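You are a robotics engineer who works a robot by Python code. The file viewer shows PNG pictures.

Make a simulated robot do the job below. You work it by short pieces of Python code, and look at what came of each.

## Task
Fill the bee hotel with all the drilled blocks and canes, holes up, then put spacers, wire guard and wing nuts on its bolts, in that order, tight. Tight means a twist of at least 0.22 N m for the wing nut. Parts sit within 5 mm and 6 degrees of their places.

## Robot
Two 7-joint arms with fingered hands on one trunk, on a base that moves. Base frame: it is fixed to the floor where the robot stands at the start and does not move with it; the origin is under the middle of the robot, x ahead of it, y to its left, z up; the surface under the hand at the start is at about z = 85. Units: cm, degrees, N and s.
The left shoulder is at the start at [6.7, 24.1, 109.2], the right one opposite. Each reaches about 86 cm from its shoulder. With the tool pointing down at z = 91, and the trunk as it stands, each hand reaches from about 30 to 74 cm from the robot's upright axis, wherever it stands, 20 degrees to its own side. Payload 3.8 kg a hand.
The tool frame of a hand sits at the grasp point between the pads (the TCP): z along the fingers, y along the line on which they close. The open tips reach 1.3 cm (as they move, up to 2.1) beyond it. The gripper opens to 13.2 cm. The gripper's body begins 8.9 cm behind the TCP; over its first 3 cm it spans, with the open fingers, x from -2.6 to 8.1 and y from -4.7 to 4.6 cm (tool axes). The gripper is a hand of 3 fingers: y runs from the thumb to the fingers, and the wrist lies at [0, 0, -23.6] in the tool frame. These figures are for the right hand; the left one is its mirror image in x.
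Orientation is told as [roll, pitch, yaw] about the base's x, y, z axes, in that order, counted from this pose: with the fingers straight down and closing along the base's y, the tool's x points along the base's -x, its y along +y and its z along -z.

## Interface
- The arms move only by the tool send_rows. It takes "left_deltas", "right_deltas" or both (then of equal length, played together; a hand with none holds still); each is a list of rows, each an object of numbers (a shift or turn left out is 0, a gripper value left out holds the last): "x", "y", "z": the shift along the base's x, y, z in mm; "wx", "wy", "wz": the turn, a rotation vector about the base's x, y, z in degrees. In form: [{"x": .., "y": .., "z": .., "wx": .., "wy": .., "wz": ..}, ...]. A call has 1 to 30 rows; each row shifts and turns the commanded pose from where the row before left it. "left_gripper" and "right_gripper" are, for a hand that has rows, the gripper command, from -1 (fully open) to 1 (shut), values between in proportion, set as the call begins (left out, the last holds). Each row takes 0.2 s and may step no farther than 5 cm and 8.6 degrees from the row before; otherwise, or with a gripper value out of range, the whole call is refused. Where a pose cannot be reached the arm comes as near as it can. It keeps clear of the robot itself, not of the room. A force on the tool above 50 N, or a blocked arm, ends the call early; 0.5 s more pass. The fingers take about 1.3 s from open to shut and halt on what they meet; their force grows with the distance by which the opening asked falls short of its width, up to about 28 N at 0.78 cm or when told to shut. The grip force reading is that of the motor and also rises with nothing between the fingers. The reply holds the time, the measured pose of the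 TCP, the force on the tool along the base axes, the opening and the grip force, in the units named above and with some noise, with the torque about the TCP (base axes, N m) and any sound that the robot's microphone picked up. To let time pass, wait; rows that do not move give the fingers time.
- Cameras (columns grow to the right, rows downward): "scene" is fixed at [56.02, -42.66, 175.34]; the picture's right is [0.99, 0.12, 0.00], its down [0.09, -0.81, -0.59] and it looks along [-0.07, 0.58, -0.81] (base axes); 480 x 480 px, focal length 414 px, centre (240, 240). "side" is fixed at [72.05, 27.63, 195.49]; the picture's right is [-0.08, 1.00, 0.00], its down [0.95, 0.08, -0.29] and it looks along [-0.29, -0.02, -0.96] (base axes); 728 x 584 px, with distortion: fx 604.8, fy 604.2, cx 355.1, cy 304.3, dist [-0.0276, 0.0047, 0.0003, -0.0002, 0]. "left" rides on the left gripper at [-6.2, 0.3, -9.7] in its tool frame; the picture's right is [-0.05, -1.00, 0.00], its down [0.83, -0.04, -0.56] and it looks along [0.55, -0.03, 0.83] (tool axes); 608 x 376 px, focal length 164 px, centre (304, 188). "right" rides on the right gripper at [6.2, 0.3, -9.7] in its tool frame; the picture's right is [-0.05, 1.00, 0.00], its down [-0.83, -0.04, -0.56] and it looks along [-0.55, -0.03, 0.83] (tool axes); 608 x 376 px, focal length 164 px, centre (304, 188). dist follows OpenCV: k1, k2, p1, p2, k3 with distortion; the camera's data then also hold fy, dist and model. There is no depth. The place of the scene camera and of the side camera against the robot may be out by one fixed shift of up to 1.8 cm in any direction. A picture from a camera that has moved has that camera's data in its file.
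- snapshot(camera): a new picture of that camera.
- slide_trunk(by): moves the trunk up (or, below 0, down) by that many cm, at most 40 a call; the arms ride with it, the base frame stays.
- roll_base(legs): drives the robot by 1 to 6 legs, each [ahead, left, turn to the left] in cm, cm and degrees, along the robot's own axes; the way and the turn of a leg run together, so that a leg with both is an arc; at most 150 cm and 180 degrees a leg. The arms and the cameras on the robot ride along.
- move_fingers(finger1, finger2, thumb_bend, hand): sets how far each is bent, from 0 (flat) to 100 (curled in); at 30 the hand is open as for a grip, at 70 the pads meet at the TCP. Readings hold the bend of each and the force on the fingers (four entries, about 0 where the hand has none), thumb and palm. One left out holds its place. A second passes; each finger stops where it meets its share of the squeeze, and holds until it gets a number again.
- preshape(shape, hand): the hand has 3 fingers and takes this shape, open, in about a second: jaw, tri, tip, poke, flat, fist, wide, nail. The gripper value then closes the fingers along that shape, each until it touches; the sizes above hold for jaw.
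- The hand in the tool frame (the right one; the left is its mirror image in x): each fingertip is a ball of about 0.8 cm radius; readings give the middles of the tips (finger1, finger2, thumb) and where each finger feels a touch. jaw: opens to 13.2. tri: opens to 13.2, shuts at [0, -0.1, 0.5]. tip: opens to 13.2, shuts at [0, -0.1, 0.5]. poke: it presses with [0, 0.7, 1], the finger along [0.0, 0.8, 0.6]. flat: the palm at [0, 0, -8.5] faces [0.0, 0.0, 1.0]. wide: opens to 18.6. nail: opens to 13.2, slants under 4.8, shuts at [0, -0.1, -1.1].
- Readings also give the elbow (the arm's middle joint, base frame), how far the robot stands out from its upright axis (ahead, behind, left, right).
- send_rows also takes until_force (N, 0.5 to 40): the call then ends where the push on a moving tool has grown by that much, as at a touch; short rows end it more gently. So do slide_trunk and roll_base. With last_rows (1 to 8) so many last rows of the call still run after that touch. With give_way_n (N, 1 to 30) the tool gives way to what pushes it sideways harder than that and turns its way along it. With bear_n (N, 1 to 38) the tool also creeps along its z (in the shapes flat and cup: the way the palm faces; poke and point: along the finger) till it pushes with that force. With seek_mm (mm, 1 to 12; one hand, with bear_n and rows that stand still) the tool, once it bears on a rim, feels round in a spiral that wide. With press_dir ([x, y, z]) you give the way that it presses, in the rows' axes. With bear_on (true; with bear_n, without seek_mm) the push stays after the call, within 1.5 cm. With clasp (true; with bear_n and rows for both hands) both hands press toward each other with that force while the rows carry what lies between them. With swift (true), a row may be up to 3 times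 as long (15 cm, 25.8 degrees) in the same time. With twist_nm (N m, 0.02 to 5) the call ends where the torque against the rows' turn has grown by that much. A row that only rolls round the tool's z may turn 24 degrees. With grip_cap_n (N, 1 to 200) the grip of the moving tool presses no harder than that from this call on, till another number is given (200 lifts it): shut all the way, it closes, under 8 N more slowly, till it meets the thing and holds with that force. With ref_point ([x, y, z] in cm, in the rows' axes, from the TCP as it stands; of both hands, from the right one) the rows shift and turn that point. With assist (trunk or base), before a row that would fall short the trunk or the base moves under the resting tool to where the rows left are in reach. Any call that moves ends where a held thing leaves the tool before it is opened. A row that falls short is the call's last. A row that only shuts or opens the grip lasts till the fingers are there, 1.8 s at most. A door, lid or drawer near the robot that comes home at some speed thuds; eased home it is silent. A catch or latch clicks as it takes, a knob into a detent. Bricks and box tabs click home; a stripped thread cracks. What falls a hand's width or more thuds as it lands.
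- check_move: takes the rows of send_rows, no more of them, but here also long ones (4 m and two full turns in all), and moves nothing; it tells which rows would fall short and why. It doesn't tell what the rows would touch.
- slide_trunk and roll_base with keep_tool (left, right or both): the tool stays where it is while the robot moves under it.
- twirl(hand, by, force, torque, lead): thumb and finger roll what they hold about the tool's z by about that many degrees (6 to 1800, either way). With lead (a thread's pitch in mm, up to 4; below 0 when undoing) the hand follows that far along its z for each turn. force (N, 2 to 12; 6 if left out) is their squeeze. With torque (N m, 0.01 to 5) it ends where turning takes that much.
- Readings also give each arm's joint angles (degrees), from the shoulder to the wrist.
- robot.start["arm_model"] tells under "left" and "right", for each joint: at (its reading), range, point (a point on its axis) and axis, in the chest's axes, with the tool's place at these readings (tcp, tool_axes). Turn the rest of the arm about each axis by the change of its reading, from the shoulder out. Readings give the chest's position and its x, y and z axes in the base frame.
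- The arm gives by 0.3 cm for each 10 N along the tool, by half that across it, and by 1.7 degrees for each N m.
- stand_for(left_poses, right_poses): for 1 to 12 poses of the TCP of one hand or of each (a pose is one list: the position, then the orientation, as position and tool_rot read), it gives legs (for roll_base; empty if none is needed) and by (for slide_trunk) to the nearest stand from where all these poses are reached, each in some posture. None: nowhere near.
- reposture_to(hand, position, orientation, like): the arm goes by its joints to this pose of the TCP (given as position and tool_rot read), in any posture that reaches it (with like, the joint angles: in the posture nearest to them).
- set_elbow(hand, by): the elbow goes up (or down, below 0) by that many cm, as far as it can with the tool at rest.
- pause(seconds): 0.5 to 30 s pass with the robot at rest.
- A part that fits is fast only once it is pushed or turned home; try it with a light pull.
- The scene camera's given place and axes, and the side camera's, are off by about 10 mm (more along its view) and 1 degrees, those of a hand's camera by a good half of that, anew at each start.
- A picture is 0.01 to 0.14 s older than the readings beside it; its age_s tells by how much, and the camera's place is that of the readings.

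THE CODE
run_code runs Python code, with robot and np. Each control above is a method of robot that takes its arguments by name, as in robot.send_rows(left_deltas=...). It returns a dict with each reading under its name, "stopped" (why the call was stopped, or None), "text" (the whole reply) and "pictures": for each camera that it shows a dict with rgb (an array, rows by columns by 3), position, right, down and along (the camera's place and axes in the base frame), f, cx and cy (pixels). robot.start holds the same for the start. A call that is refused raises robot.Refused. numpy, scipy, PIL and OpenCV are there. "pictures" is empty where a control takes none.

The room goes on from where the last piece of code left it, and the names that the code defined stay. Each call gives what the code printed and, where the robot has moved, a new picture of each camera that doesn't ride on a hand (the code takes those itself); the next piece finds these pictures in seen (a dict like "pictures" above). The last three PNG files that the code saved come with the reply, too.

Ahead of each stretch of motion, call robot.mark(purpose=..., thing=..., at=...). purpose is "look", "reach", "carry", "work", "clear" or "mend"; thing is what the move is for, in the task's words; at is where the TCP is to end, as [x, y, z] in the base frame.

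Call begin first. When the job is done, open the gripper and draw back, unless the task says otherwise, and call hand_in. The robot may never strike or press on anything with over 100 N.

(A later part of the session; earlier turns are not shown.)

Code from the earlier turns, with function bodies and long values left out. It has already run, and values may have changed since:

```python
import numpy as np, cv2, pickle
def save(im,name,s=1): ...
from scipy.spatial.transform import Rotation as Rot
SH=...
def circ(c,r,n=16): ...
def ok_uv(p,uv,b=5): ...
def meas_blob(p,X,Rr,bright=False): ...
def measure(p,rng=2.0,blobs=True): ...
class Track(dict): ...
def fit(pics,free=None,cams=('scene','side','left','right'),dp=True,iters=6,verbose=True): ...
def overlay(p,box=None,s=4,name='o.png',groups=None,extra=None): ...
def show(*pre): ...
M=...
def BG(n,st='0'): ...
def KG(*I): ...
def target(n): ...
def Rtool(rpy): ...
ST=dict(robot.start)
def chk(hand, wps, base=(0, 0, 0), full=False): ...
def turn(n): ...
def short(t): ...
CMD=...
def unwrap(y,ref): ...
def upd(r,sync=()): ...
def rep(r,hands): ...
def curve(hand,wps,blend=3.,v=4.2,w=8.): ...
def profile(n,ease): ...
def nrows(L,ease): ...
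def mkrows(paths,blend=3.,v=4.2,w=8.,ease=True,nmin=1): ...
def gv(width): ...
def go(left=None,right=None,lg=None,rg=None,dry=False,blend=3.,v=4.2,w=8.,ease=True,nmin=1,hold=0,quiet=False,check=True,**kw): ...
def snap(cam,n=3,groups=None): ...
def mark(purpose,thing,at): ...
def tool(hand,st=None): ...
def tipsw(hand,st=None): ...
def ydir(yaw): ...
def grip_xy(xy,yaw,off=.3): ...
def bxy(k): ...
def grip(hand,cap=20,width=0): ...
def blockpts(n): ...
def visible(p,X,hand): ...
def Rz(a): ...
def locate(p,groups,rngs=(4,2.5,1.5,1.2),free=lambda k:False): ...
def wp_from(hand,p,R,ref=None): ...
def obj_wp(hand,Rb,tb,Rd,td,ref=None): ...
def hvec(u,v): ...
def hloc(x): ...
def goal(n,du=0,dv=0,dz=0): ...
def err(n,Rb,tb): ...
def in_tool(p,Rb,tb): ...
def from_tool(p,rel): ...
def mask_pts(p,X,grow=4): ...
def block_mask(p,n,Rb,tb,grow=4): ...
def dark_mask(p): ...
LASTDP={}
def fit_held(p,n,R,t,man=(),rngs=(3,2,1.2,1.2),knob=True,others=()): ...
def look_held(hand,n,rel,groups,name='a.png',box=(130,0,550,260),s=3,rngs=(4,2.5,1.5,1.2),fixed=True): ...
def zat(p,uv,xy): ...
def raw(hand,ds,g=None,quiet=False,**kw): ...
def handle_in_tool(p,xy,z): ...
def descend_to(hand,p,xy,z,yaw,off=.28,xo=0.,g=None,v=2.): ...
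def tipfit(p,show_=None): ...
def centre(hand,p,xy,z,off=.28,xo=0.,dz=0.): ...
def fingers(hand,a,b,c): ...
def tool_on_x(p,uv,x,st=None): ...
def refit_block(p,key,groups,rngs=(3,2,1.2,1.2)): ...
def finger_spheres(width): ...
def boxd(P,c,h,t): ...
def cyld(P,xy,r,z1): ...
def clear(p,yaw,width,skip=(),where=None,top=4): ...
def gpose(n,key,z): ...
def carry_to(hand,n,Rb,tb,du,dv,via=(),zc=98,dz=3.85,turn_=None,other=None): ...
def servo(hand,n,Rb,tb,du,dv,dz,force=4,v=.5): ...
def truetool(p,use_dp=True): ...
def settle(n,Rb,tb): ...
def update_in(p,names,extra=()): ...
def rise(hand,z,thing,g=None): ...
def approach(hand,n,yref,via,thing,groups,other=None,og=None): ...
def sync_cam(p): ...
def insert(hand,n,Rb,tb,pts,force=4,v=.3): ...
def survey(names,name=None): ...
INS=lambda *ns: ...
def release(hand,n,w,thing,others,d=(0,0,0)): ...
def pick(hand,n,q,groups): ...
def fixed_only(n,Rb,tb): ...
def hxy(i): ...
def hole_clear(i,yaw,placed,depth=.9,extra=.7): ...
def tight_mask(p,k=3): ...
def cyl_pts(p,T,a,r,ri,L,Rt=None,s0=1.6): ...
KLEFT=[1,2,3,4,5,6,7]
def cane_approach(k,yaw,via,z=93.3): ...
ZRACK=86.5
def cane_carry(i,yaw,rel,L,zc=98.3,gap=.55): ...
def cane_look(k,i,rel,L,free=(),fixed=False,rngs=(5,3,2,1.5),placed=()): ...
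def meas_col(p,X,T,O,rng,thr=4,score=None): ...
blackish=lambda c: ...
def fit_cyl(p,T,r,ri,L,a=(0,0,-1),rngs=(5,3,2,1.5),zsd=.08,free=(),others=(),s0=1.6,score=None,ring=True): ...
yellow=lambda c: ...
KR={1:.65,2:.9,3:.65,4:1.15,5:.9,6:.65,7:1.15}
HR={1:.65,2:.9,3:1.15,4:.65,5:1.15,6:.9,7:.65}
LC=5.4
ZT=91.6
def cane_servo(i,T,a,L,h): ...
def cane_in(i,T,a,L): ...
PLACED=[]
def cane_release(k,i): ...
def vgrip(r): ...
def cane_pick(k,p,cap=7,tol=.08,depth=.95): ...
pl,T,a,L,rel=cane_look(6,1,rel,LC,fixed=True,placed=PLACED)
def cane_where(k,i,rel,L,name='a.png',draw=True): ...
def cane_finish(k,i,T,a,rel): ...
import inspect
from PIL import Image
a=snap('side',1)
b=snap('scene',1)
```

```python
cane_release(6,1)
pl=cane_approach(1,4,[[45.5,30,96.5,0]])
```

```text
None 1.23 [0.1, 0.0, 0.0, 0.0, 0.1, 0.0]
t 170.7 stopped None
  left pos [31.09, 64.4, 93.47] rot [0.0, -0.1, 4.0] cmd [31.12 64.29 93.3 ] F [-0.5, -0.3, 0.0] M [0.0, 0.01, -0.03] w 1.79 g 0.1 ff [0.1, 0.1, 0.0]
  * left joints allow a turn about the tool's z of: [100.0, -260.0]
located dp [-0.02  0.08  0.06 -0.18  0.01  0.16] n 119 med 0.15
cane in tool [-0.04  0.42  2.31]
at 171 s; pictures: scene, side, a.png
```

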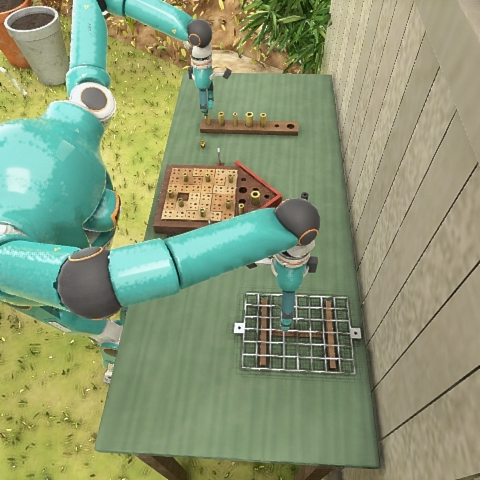

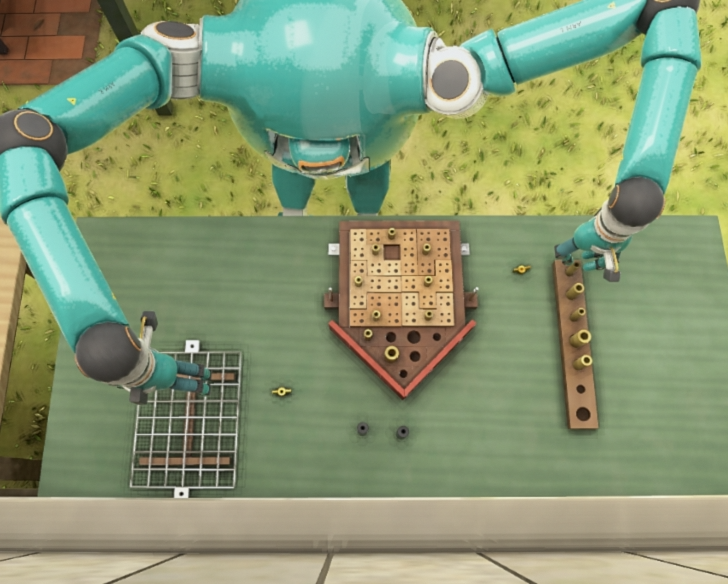

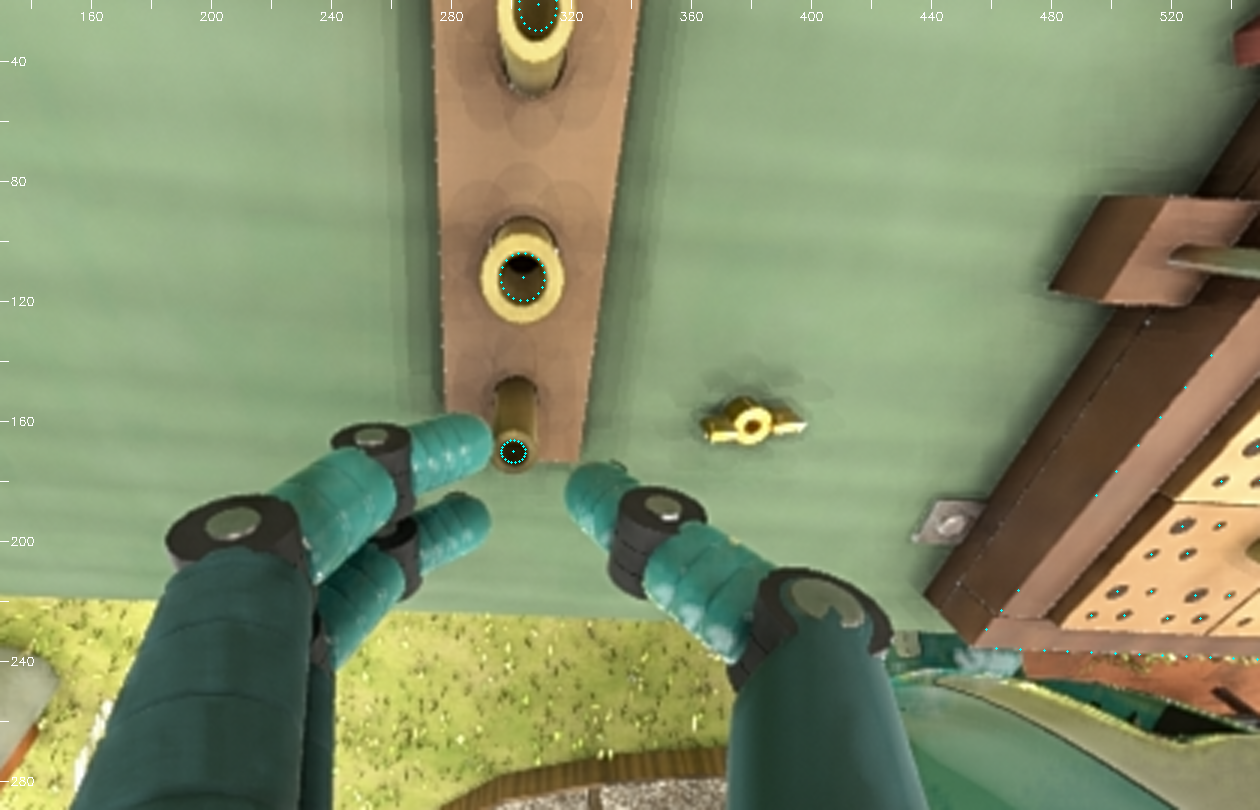

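```python
pNL1=pl
rel=cane_pick(1,pl,cap=5)
upd(robot.pause(seconds=.5)); print(ST['left_finger forces'],ST['left_fingertips'],ST['left_width'])
```

```text
located dp [-0.02 -0.05  0.22 -0.01  0.01  0.06] n 45 med 0.34
cane in tool [0.13 0.25 0.57]
located dp [ 0.04  0.09  0.16  0.02 -0.02 -0.02] n 43 med 0.39
cane in tool [0.05 0.35 0.48]
t 173.9 stopped None
  left pos [31.08, 64.38, 90.5] rot [0.0, -0.1, 4.0] cmd [31.16 64.33 90.55] F [-1.0, 0.5, -0.9] M [-0.01, -0.02, -0.02] w 0.91 g 2.2 ff [1.1, 1.3, 0.1]
  * left_mean force: [-0.03, 0.11, -0.09]
  * left_touch: [[-0.46, 0.69, 0.66], [0.55, 0.71, 0.64], [-0.04, -0.27, 0.45]]
  * right_mean force: [-0.09, -0.07, 0.12]
  tips [[-1.26, 0.95, 0.56], [1.27, 1.11, 0.61], [0.05, -1.15, 0.47]] [69.0, 68.0, 70.0] [1.1, 1.3, 0.1, 0.0, 2.0, 0.0]
cyl top [30.98 64.65 91.02] bottom [31.13 64.64 86.5 ] tilt [ 1.88 -0.14] r,L,ri [0.65 4.52 0.42] n [10 10 20] [] med 0.14
in tool (array([ 0.16,  0.33, -0.46]), array([-0.03, -0.  ,  1.  ]))
[2.8, 2.8, 0.0, 0.0, 3.9, 0.0] [[-1.2, 0.78, 0.47], [1.23, 1.21, 0.77], [-0.03, -0.92, 0.33]] 0.62
at 174 s; pictures: scene, side, b.png
```

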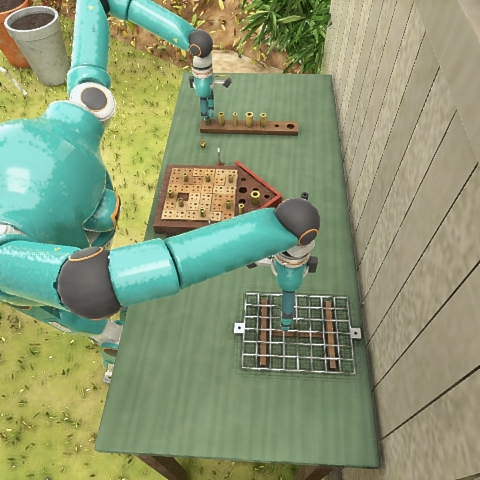

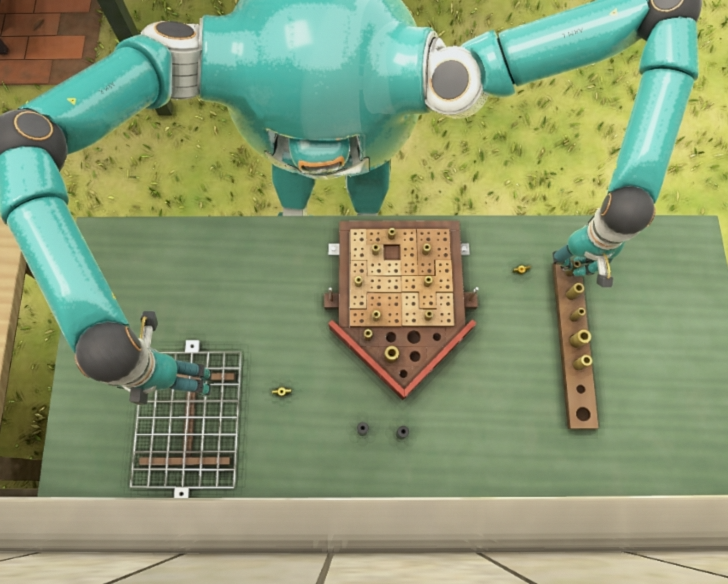

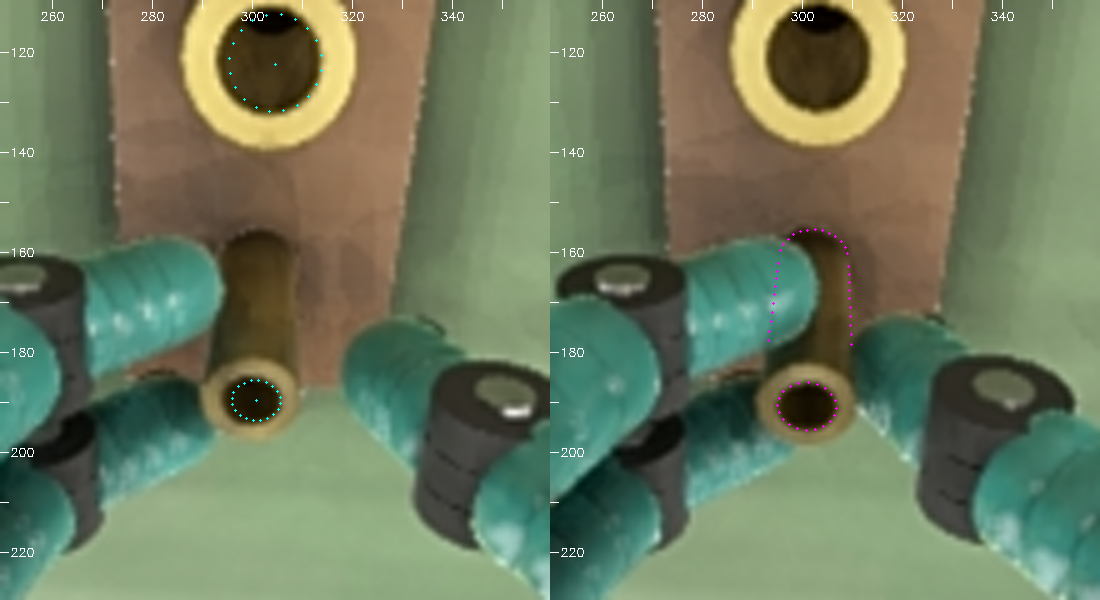

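```python
p2=snap('left',3); p2['dp']=LASTDP['left'].copy(); p2['mask']=tight_mask(p2)
locate(p2,KG(*KLEFT),rngs=(3,2,1.5,1.2))
T,a,r_,L,X=fit_cyl(p2,np.r_[bxy('k1'),M['zk']],KR[1],M['k1.r']+.03,M['zk']-ZRACK,zsd=.02); tt,Rt=truetool(p2); print(Rt.T@(T-tt),Rt.T@a)
overlay(p2,(250,110,360,230),8,'a.png',[],X)
print(ST['left_touch'],ST['left_bend'],ST['left_force'])
```

```text
located dp [ 0.05  0.06  0.12  0.01 -0.01  0.05] n 26 med 0.27
cyl top [30.92 64.78 91.02] bottom [31.16 64.66 86.51] tilt [ 3.08 -1.47] r,L,ri [0.65 4.52 0.41] n [10  9 20] [] med 0.09
[ 0.21  0.5  -0.48] [-0.05 -0.03  1.  ]
[[-0.56, 0.64, 0.48], [0.62, 0.78, 0.69], [-0.02, -0.16, 0.49]] [70.0, 67.0, 70.0] [-0.1, 0.0, -0.5]
at 174 s; pictures: a.png
```

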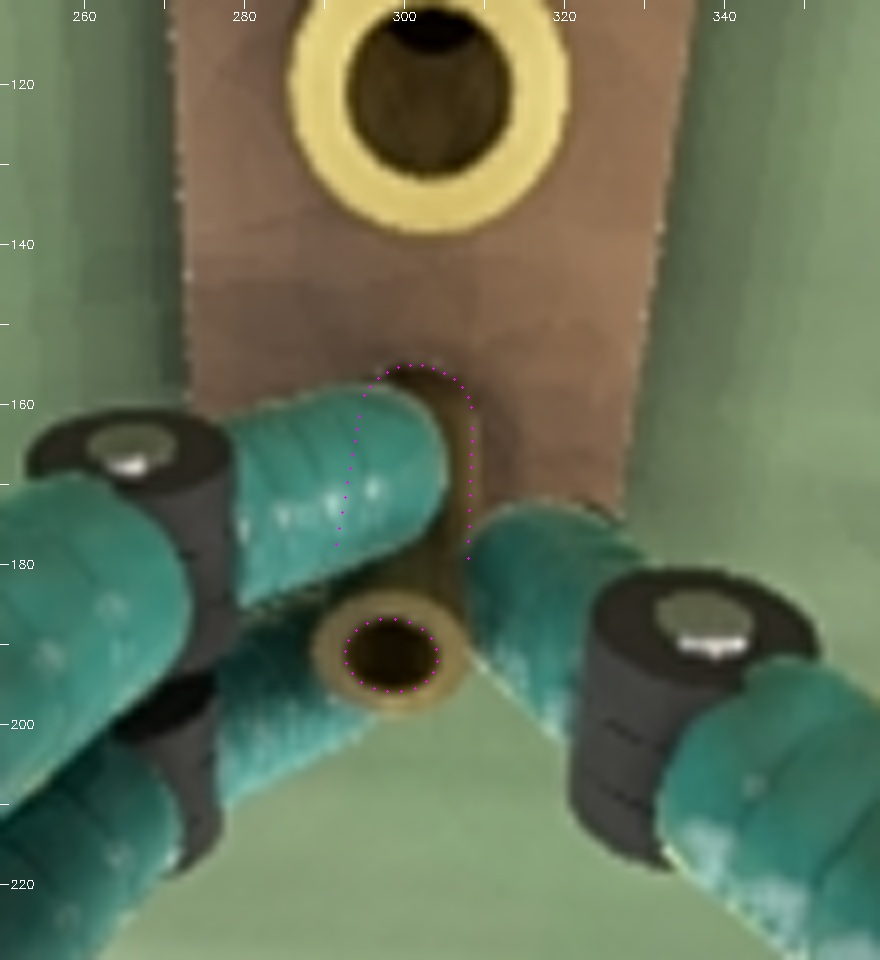

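```python
rel=(np.array([0.08,.47,-.48]),np.array([-.01,-.03,1.]))
cane_carry(4,0,rel,LC,gap=1.0)
pl,T,a,L,rel=cane_look(1,4,rel,LC,fixed=True,placed=PLACED)
```

```text
t 177.2 stopped None
  left pos [45.82, 39.52, 94.12] rot [0.1, -0.4, -0.3] cmd [46.05 39.25 94.31] F [-0.9, 0.4, -0.1] M [-0.03, -0.03, -0.02] w 0.58 g 5.0 ff [3.7, 3.5, 0.0]
  * left_touch: [[-0.54, 0.69, 0.51], [0.61, 0.82, 0.58], [-0.01, -0.19, 0.37]]
  * left joints allow a turn about the tool's z of: [140.0, -200.0]
[3.7, 3.5, 0.0, 0.0, 4.3, 0.1] [[-1.2, 0.78, 0.47], [1.17, 1.25, 0.61], [-0.03, -0.92, 0.33]]
located dp [ 0.18  0.07 -0.    0.08  0.17  0.1 ] n 241 med 0.12
cyl top [45.65 39.93 94.76] bottom [45.82 39.44 89.38] tilt [ 1.91 -5.22] r,L,ri [0.65 5.4  0.41] n [ 9 13 20] [17, 14] med 0.12
in tool (array([ 0.18,  0.63, -0.5 ]), array([-0.03, -0.09,  1.  ])) 
bottom off hole [-0.2  -0.12] height 0.99
at 177 s; pictures: scene, side, a.png
```

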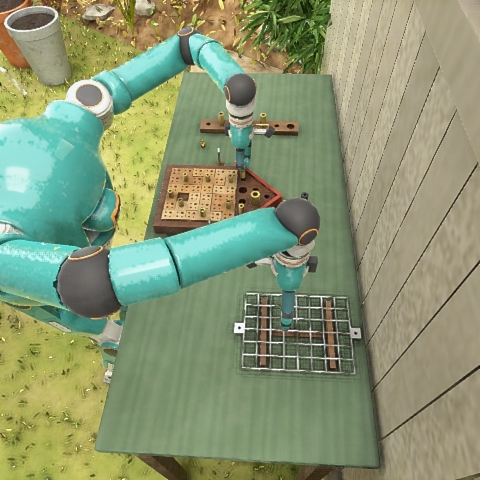

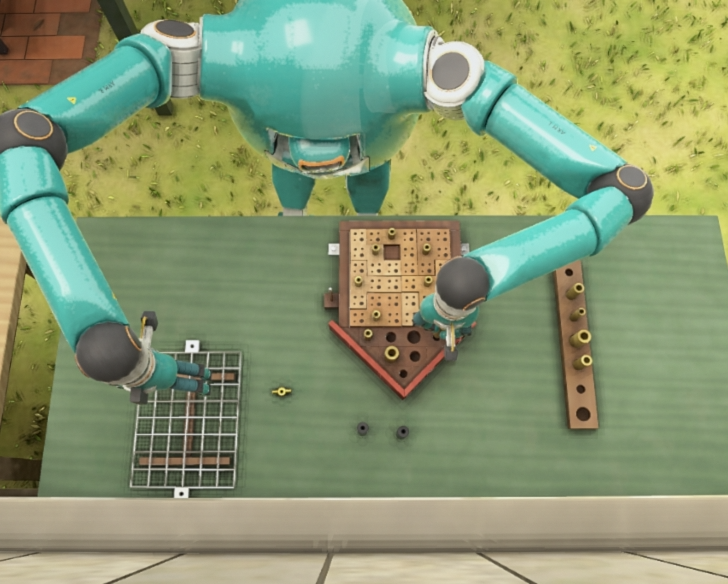

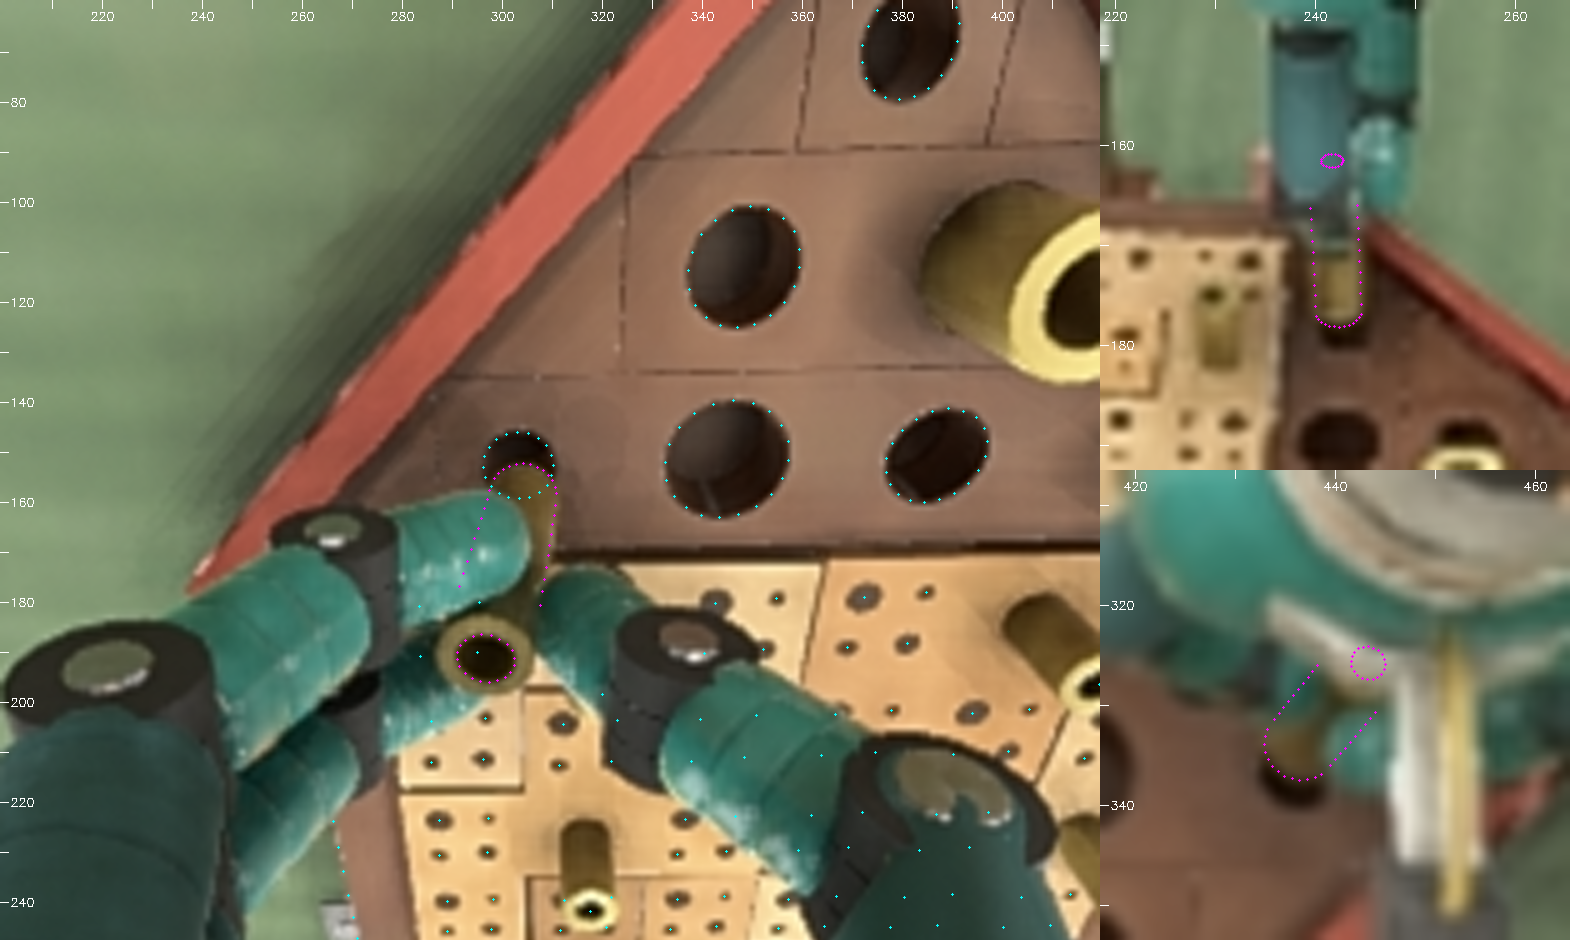

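```python
def align_rows(hand,T,a,L,goalB,n=3,axis=np.array([0,0,-1.])):
    a=a/np.linalg.norm(a); w=np.cross(a,axis); ang=np.degrees(np.arcsin(np.linalg.norm(w))); w=w/np.linalg.norm(w)*ang
    Rw=Rot.from_rotvec(np.radians(w)).as_matrix(); p0=CMD[hand]['p']; B=T+a*L
    p1=goalB+Rw@(p0-B); d=p1-p0
    return d,w,Rw
d,w,Rw=align_rows('left',T,a,LC,np.r_[hxy(4),M['zh']+.3]); print(d,w)
mark('carry','cane',CMD['left']['p']+d-[0,0,2.4])
r=raw('left',[np.r_[d[:2]*.4,d[2]*.15,w*.4],np.r_[d[:2]*.4,d[2]*.3,w*.4],np.r_[d[:2]*.2,d[2]*.35,w*.2],[0,0,d[2]*.2]],until_force=2.5)
p,T,a,im1=cane_where(1,4,rel,LC); print(a); save(im1,'a.png')
```

```text
[ 0.36 -0.32 -0.73] [5.2 1.9 0. ]
t 178.3 stopped None
  left pos [46.27, 39.11, 93.6] rot [5.3, 1.8, -0.2] cmd [46.18 38.98 93.53] F [-0.2, 0.7, 0.3] M [0.01, -0.01, 0.0] w 0.58 g 5.6 ff [3.6, 3.5, 0.0]
  * left_touch: [[-0.57, 0.69, 0.56], [0.57, 0.88, 0.6], [0.01, -0.24, 0.42]]
  * left joints allow a turn about the tool's z of: [140.0, -200.0]
  tips [[-1.2, 0.78, 0.47], [1.17, 1.25, 0.61], [-0.03, -0.92, 0.33]] [70.0, 67.0, 70.0] [3.6, 3.5, 0.0, 0.0, 4.4, 0.0]
located dp [ 0.04  0.02 -0.06  0.03  0.12  0.07] n 232 med 0.11
top [46.17 39.46 94.08] bottom off hole [ 0.13 -0.1 ] height 0.29
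[-0. -0. -1.]
at 178 s; pictures: scene, side, a.png
```

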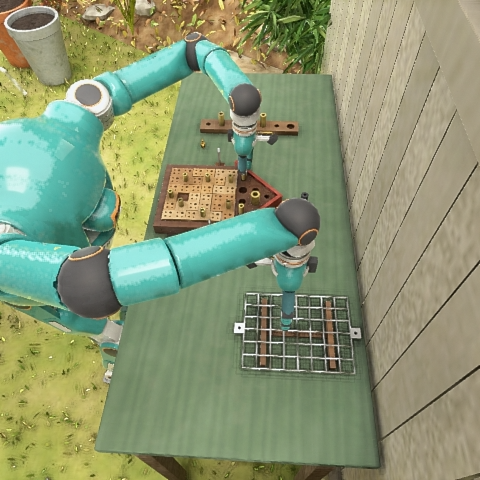

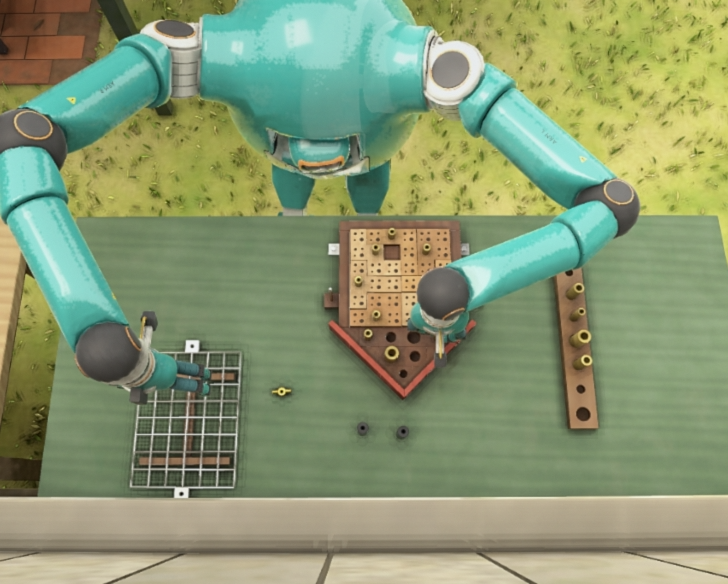

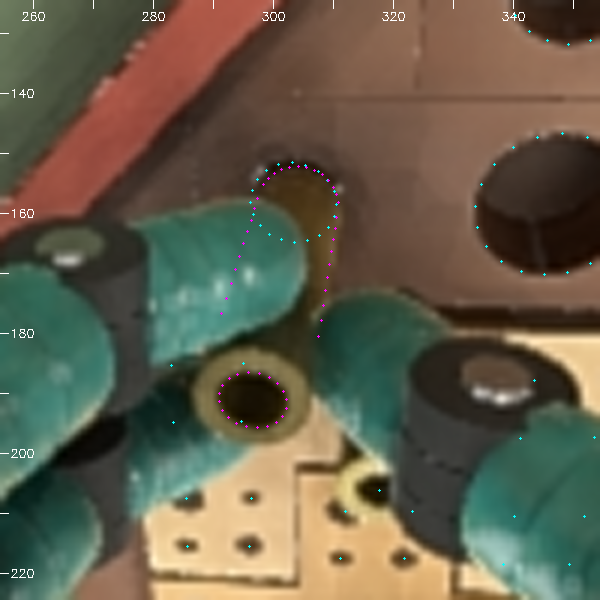

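```python
r=cane_in(4,T,a,LC); print(ST['left_finger forces'])
p,T,a,im2=cane_where(1,4,rel,LC); save(im2,'a.png')
```

```text
t 180.6 stopped None
  left pos [46.12, 39.15, 91.03] rot [5.3, 1.8, -0.2] cmd [46.18 38.98 91.13] F [0.3, -0.1, 0.4] M [0.0, 0.0, 0.01] w 0.57 g 5.6 ff [3.8, 3.4, 0.0]
  * left_touch: [[-0.51, 0.73, 0.51], [0.63, 0.89, 0.63], [-0.05, -0.11, 0.3]]
  * left joints allow a turn about the tool's z of: [140.0, -200.0]
[3.8, 3.4, 0.0, 0.1, 4.4, 0.0]
located dp [ 0.04  0.09  0.01 -0.06 -0.01  0.11] n 226 med 0.13
top [45.93 39.55 91.64] bottom off hole [-0.1  -0.01] height -2.15
at 181 s; pictures: scene, side, a.png
```

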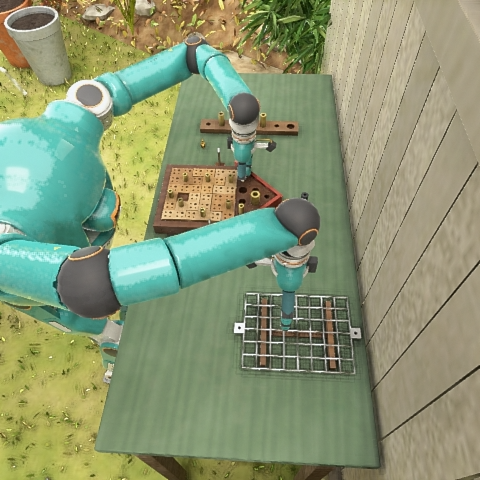

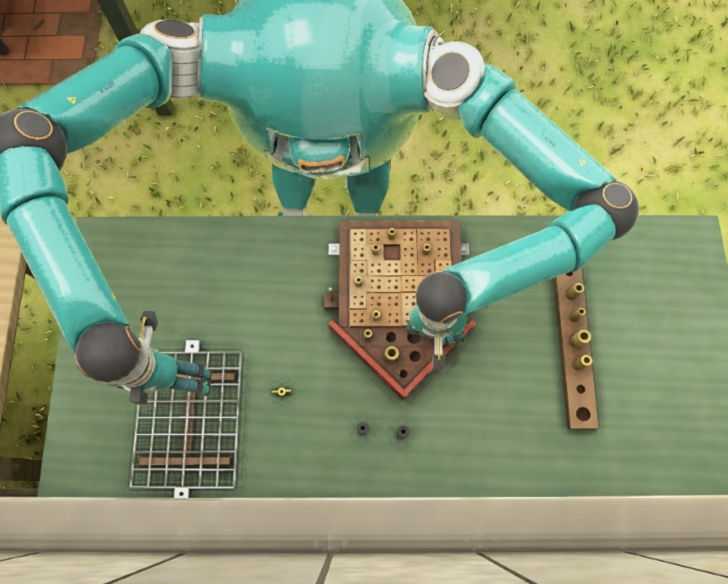

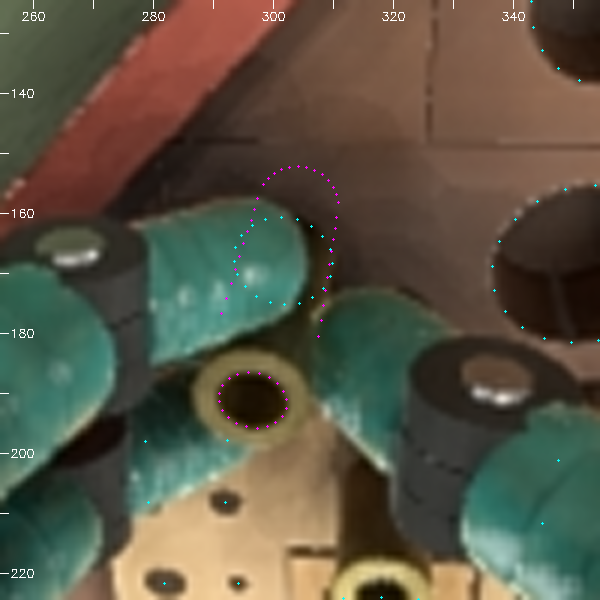

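```python
cane_release(1,4)
pl=cane_approach(2,4,[[45.6,41.5,96.5,0]])
```

```text
None 1.13 [0.0, 0.0, 0.0, 0.0, 0.1, 0.0]
t 184.9 stopped None
  left pos [35.45, 64.62, 93.45] rot [0.2, 0.0, 3.9] cmd [35.6  64.66 93.3 ] F [-0.6, -0.3, -0.7] M [-0.03, 0.0, 0.01] w 2.37 g 0.1 ff [0.1, 0.0, 0.0]
  * left joints allow a turn about the tool's z of: [100.0, -250.0]
located dp [ 0.05  0.01  0.04 -0.04 -0.03  0.09] n 147 med 0.17
cane in tool [0.04 0.44 2.32]
at 185 s; pictures: scene, side, a.png
```

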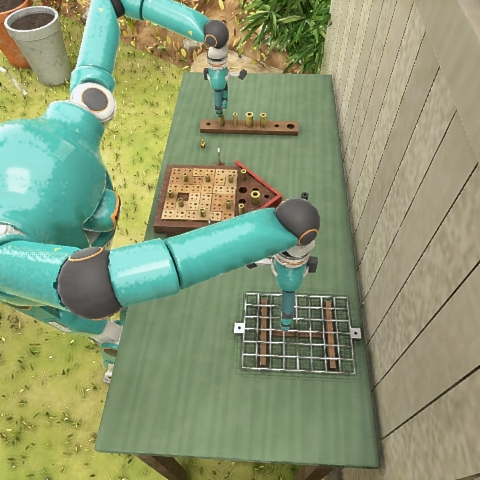

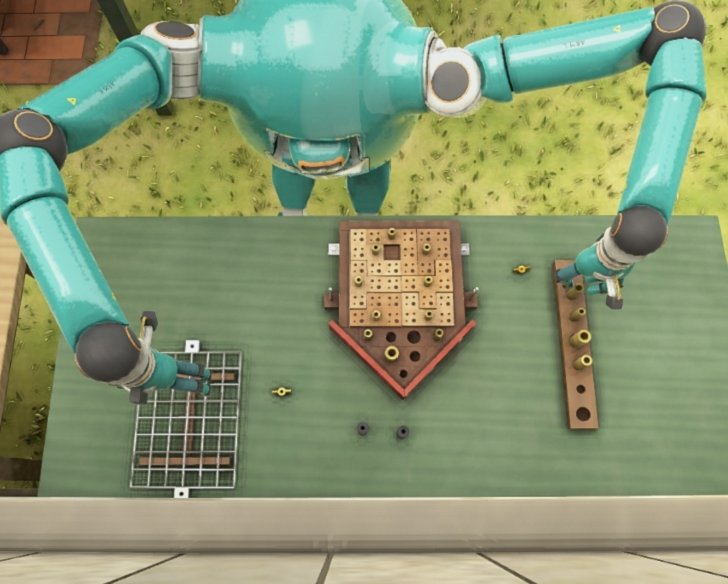

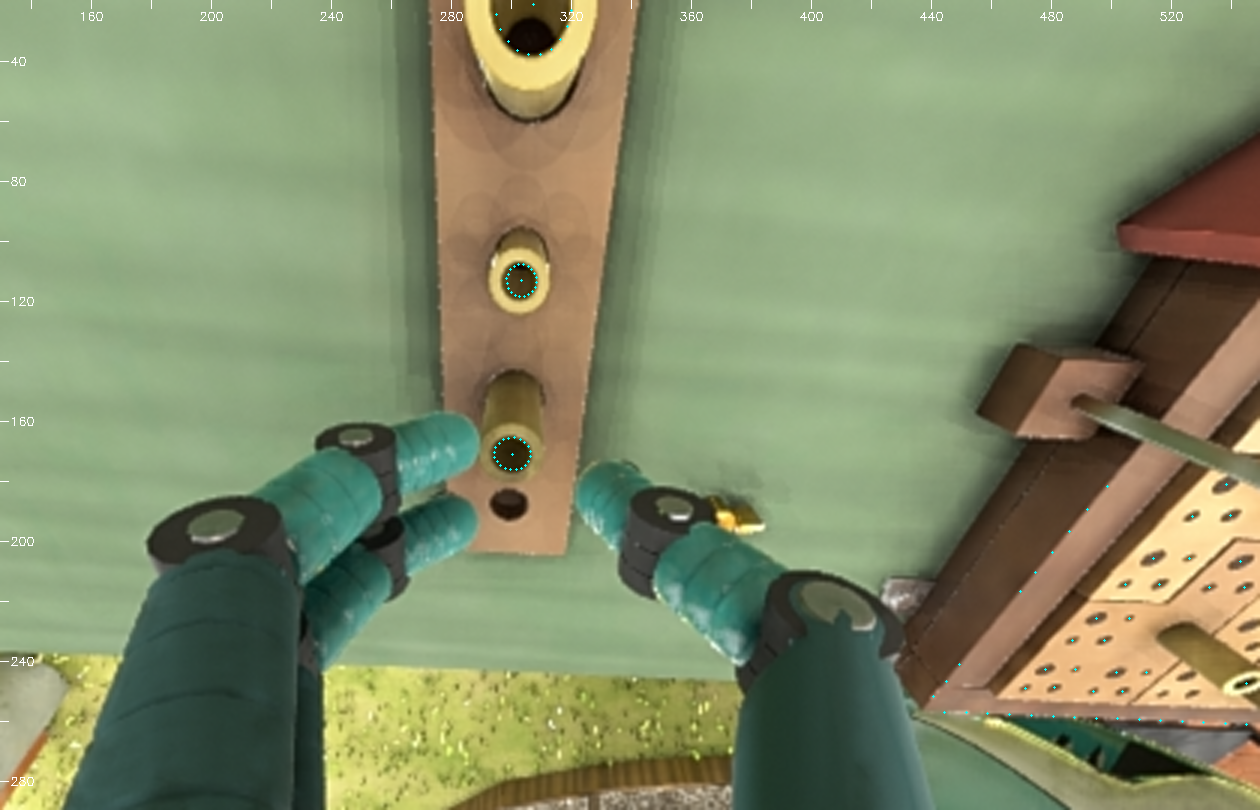

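```python
pBL4=pl
rel=cane_pick(2,pl,cap=7,tol=.15)
```

```text
located dp [ 0.03 -0.02 -0.04 -0.01  0.05  0.03] n 42 med 0.43
cane in tool [0.11 0.26 0.56]
t 187.6 stopped None
  left pos [35.59, 64.84, 90.64] rot [0.2, -0.1, 3.9] cmd [35.71 64.71 90.63] F [0.0, -0.2, -0.4] M [0.0, -0.01, -0.01] w 1.0 g 6.7 ff [2.8, 2.4, 0.0]
  * left_mean force: [-0.14, 0.4, 0.45]
  * left_touch: [[-0.78, 0.8, 0.48], [0.89, 0.78, 0.46], [0.04, -0.68, 0.31]]
  * right_mean force: [-0.05, -0.08, 0.03]
  * left joints allow a turn about the tool's z of: [100.0, -250.0]
  tips [[-1.17, 1.27, 0.52], [1.2, 1.31, 0.51], [-0.01, -1.34, 0.46]]
[2.8, 2.4, 0.0, 0.1, 5.2, 0.1]
cyl top [35.64 64.95 91.02] bottom [35.69 64.92 86.5 ] tilt [ 0.74 -0.36] r,L,ri [0.9  4.52 0.57] n [10 12 20] [] med 0.13
in tool (array([ 0.07,  0.25, -0.36]), array([-0.01, -0.01,  1.  ]))
at 188 s; pictures: scene, side, b.png
```

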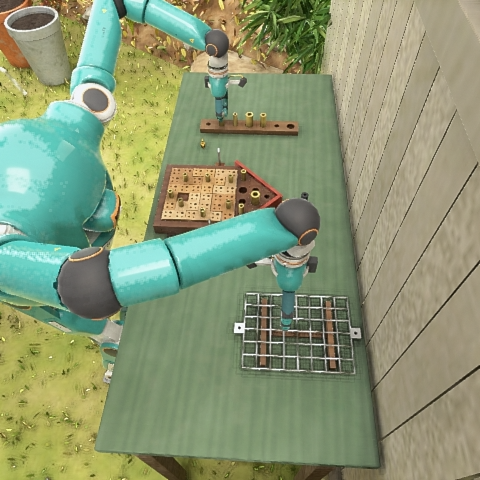

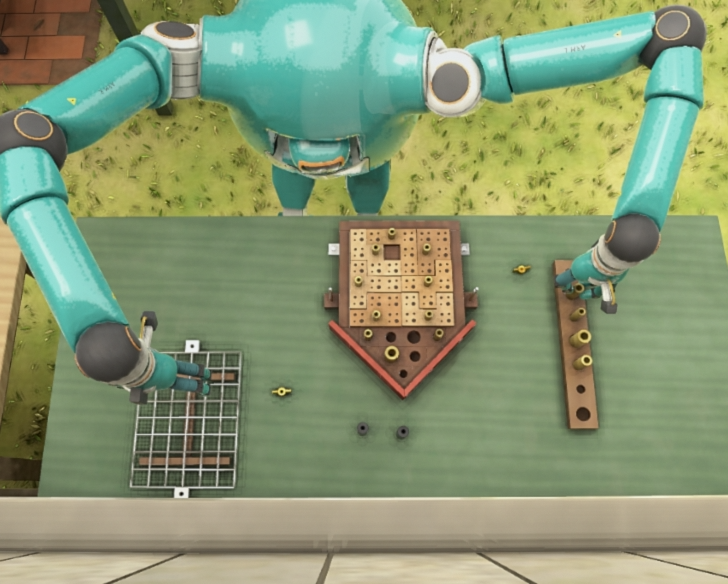

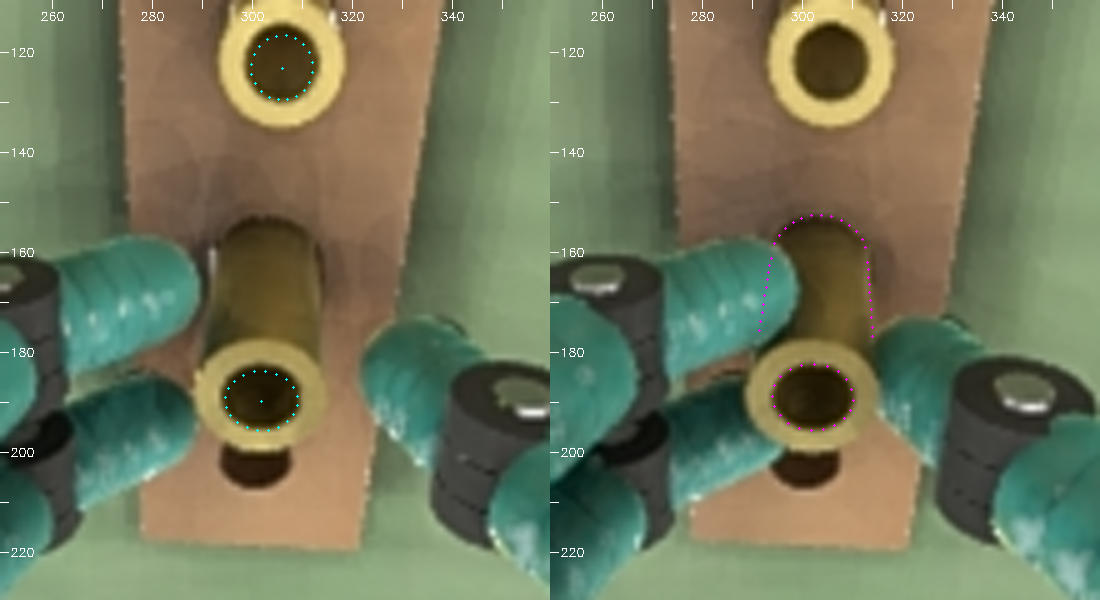

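```python
rel=(np.array([0.03,rel[0][1],rel[0][2]]),np.array([0,-.02,1.]))
cane_carry(2,40,rel,LC,gap=1.0)
pl,T,a,L,rel=cane_look(2,2,rel,LC,fixed=True,placed=PLACED)
```

```text
t 190.8 stopped None
  left pos [46.69, 31.28, 94.35] rot [-0.4, 0.4, 39.6] cmd [46.77 31.1  94.43] F [0.9, -0.1, -0.1] M [-0.03, 0.0, -0.01] w 1.01 g 6.6 ff [3.8, 3.4, 0.0]
  * left_touch: [[-0.87, 0.79, 0.5], [0.68, 0.8, 0.47], [0.07, -0.7, 0.44]]
  * left joints allow a turn about the tool's z of: [190.0, -150.0]
[3.8, 3.4, 0.0, 0.0, 6.2, 0.1] [[-1.17, 1.27, 0.52], [1.2, 1.31, 0.51], [0.04, -1.35, 0.43]]
located dp [ 0.08  0.05 -0.03 -0.12  0.16  0.11] n 205 med 0.11
cyl top [46.43 31.37 94.81] bottom [46.54 31.19 89.42] tilt [ 1.09 -1.91] r,L,ri [0.9  5.4  0.57] n [12 13 20] [13, 15] med 0.12
in tool (array([ 0.06,  0.31, -0.39]), array([-0.  , -0.03,  1.  ])) 
bottom off hole [-0.12  0.  ] height 1.03
at 191 s; pictures: scene, side, a.png
```

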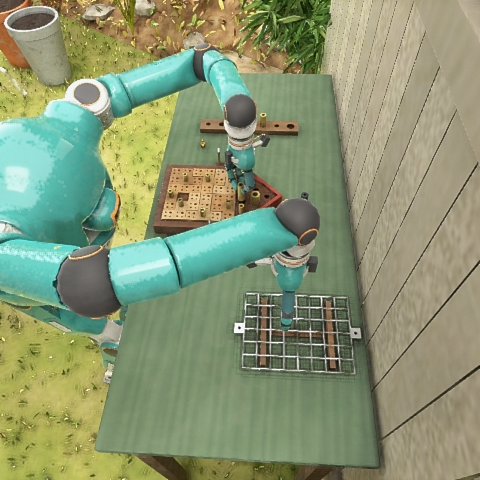

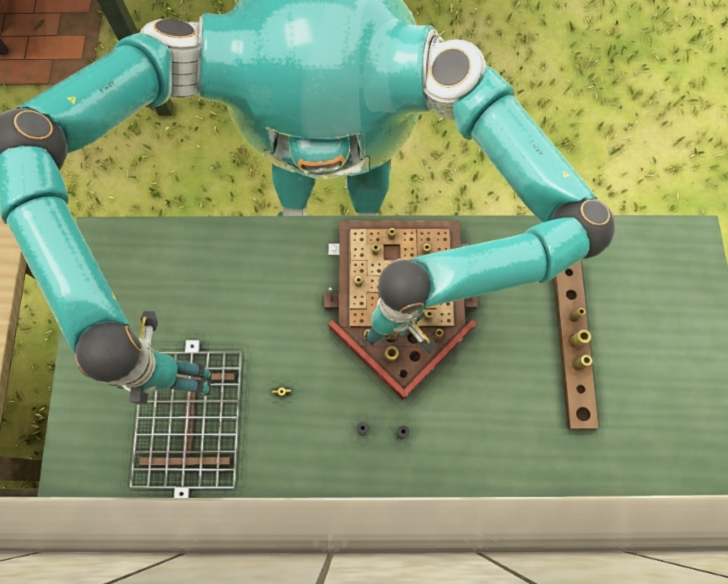

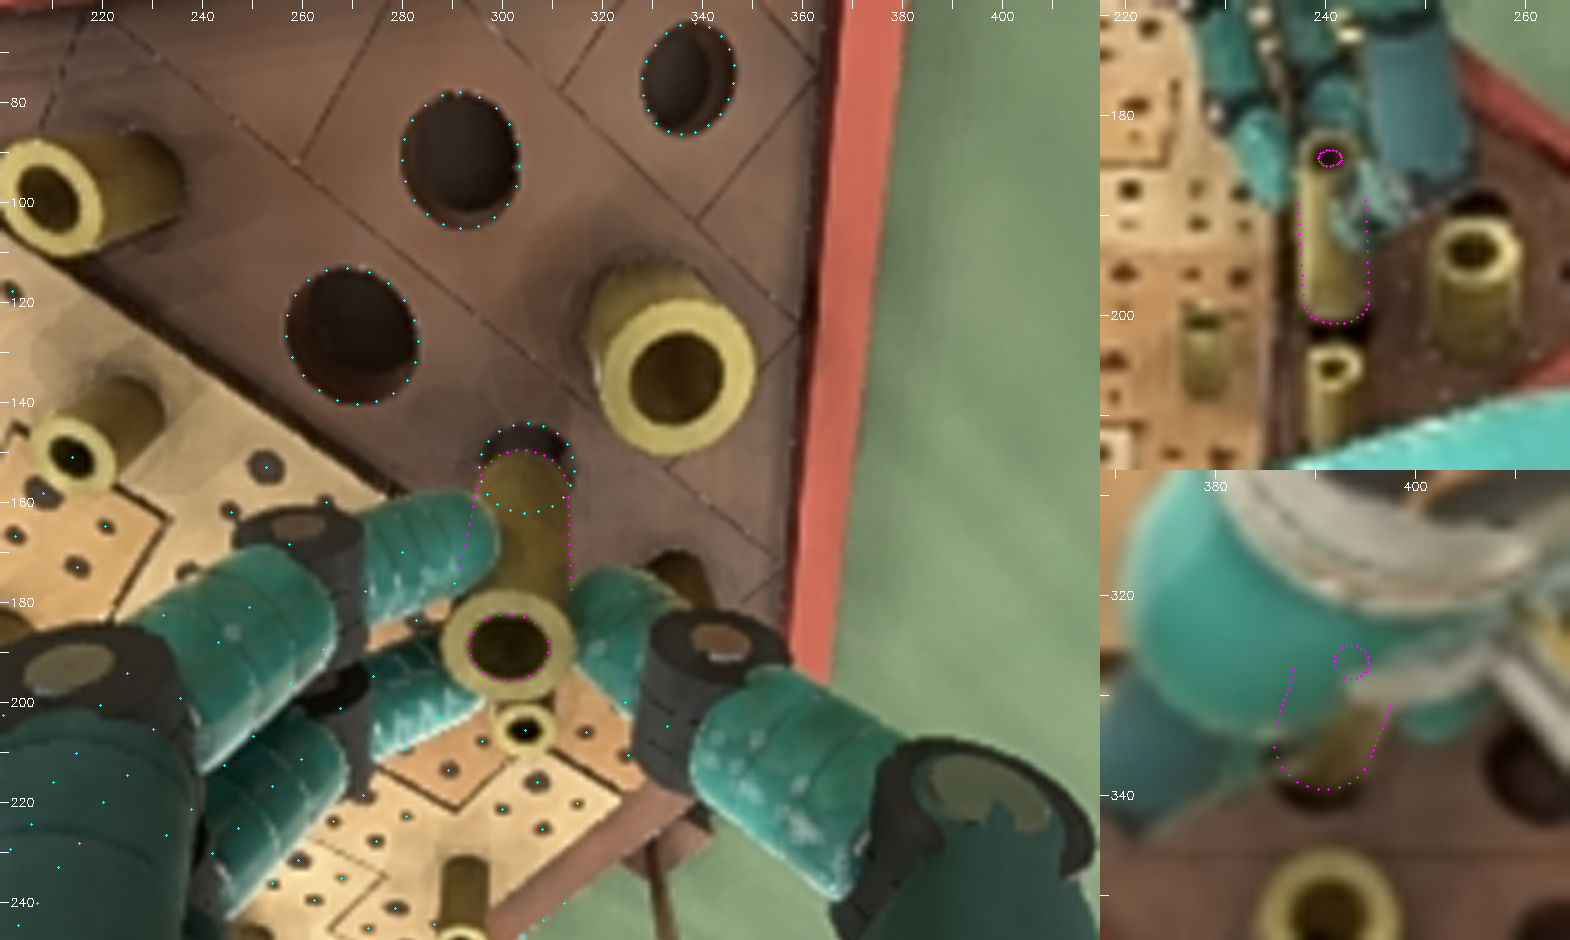

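```python
pl=cane_finish(2,2,T,a,rel)
```

```text
located dp [ 0.05  0.11  0.01 -0.08  0.06  0.  ] n 212 med 0.1
top [46.54 31.36 94.  ] bottom off hole [-0.01 -0.01] height 0.21
t 193.2 stopped stopped in row 6 (left hand): the force on the tool changed by as much as was asked; the commanded pose now lies on the row's line, as far along as the tool got
  left pos [46.77, 31.2, 92.61] rot [-0.5, 0.4, 39.6] cmd [46.77 31.2  92.61] F [-0.7, 0.1, 0.4] M [0.03, 0.02, -0.01] w 1.03 g 7.1 ff [4.3, 3.8, 0.1]
  * left_touch: [[-0.78, 0.75, 0.49], [0.66, 0.79, 0.54], [-0.01, -0.72, 0.42]]
  * left joints allow a turn about the tool's z of: [190.0, -150.0]
  * stopped in row 6 (left hand): the force on the tool changed by as much as was asked; the commanded pose now lies on the row's line, as far along as the tool got
[4.3, 3.8, 0.1, 0.0, 7.1, 0.1]
located dp [ 0.03  0.03  0.06 -0.01  0.09 -0.01] n 214 med 0.11
top [46.54 31.26 93.  ] bottom off hole [-0.   -0.11] height -0.79
at 193 s; pictures: scene, side, b.png
```

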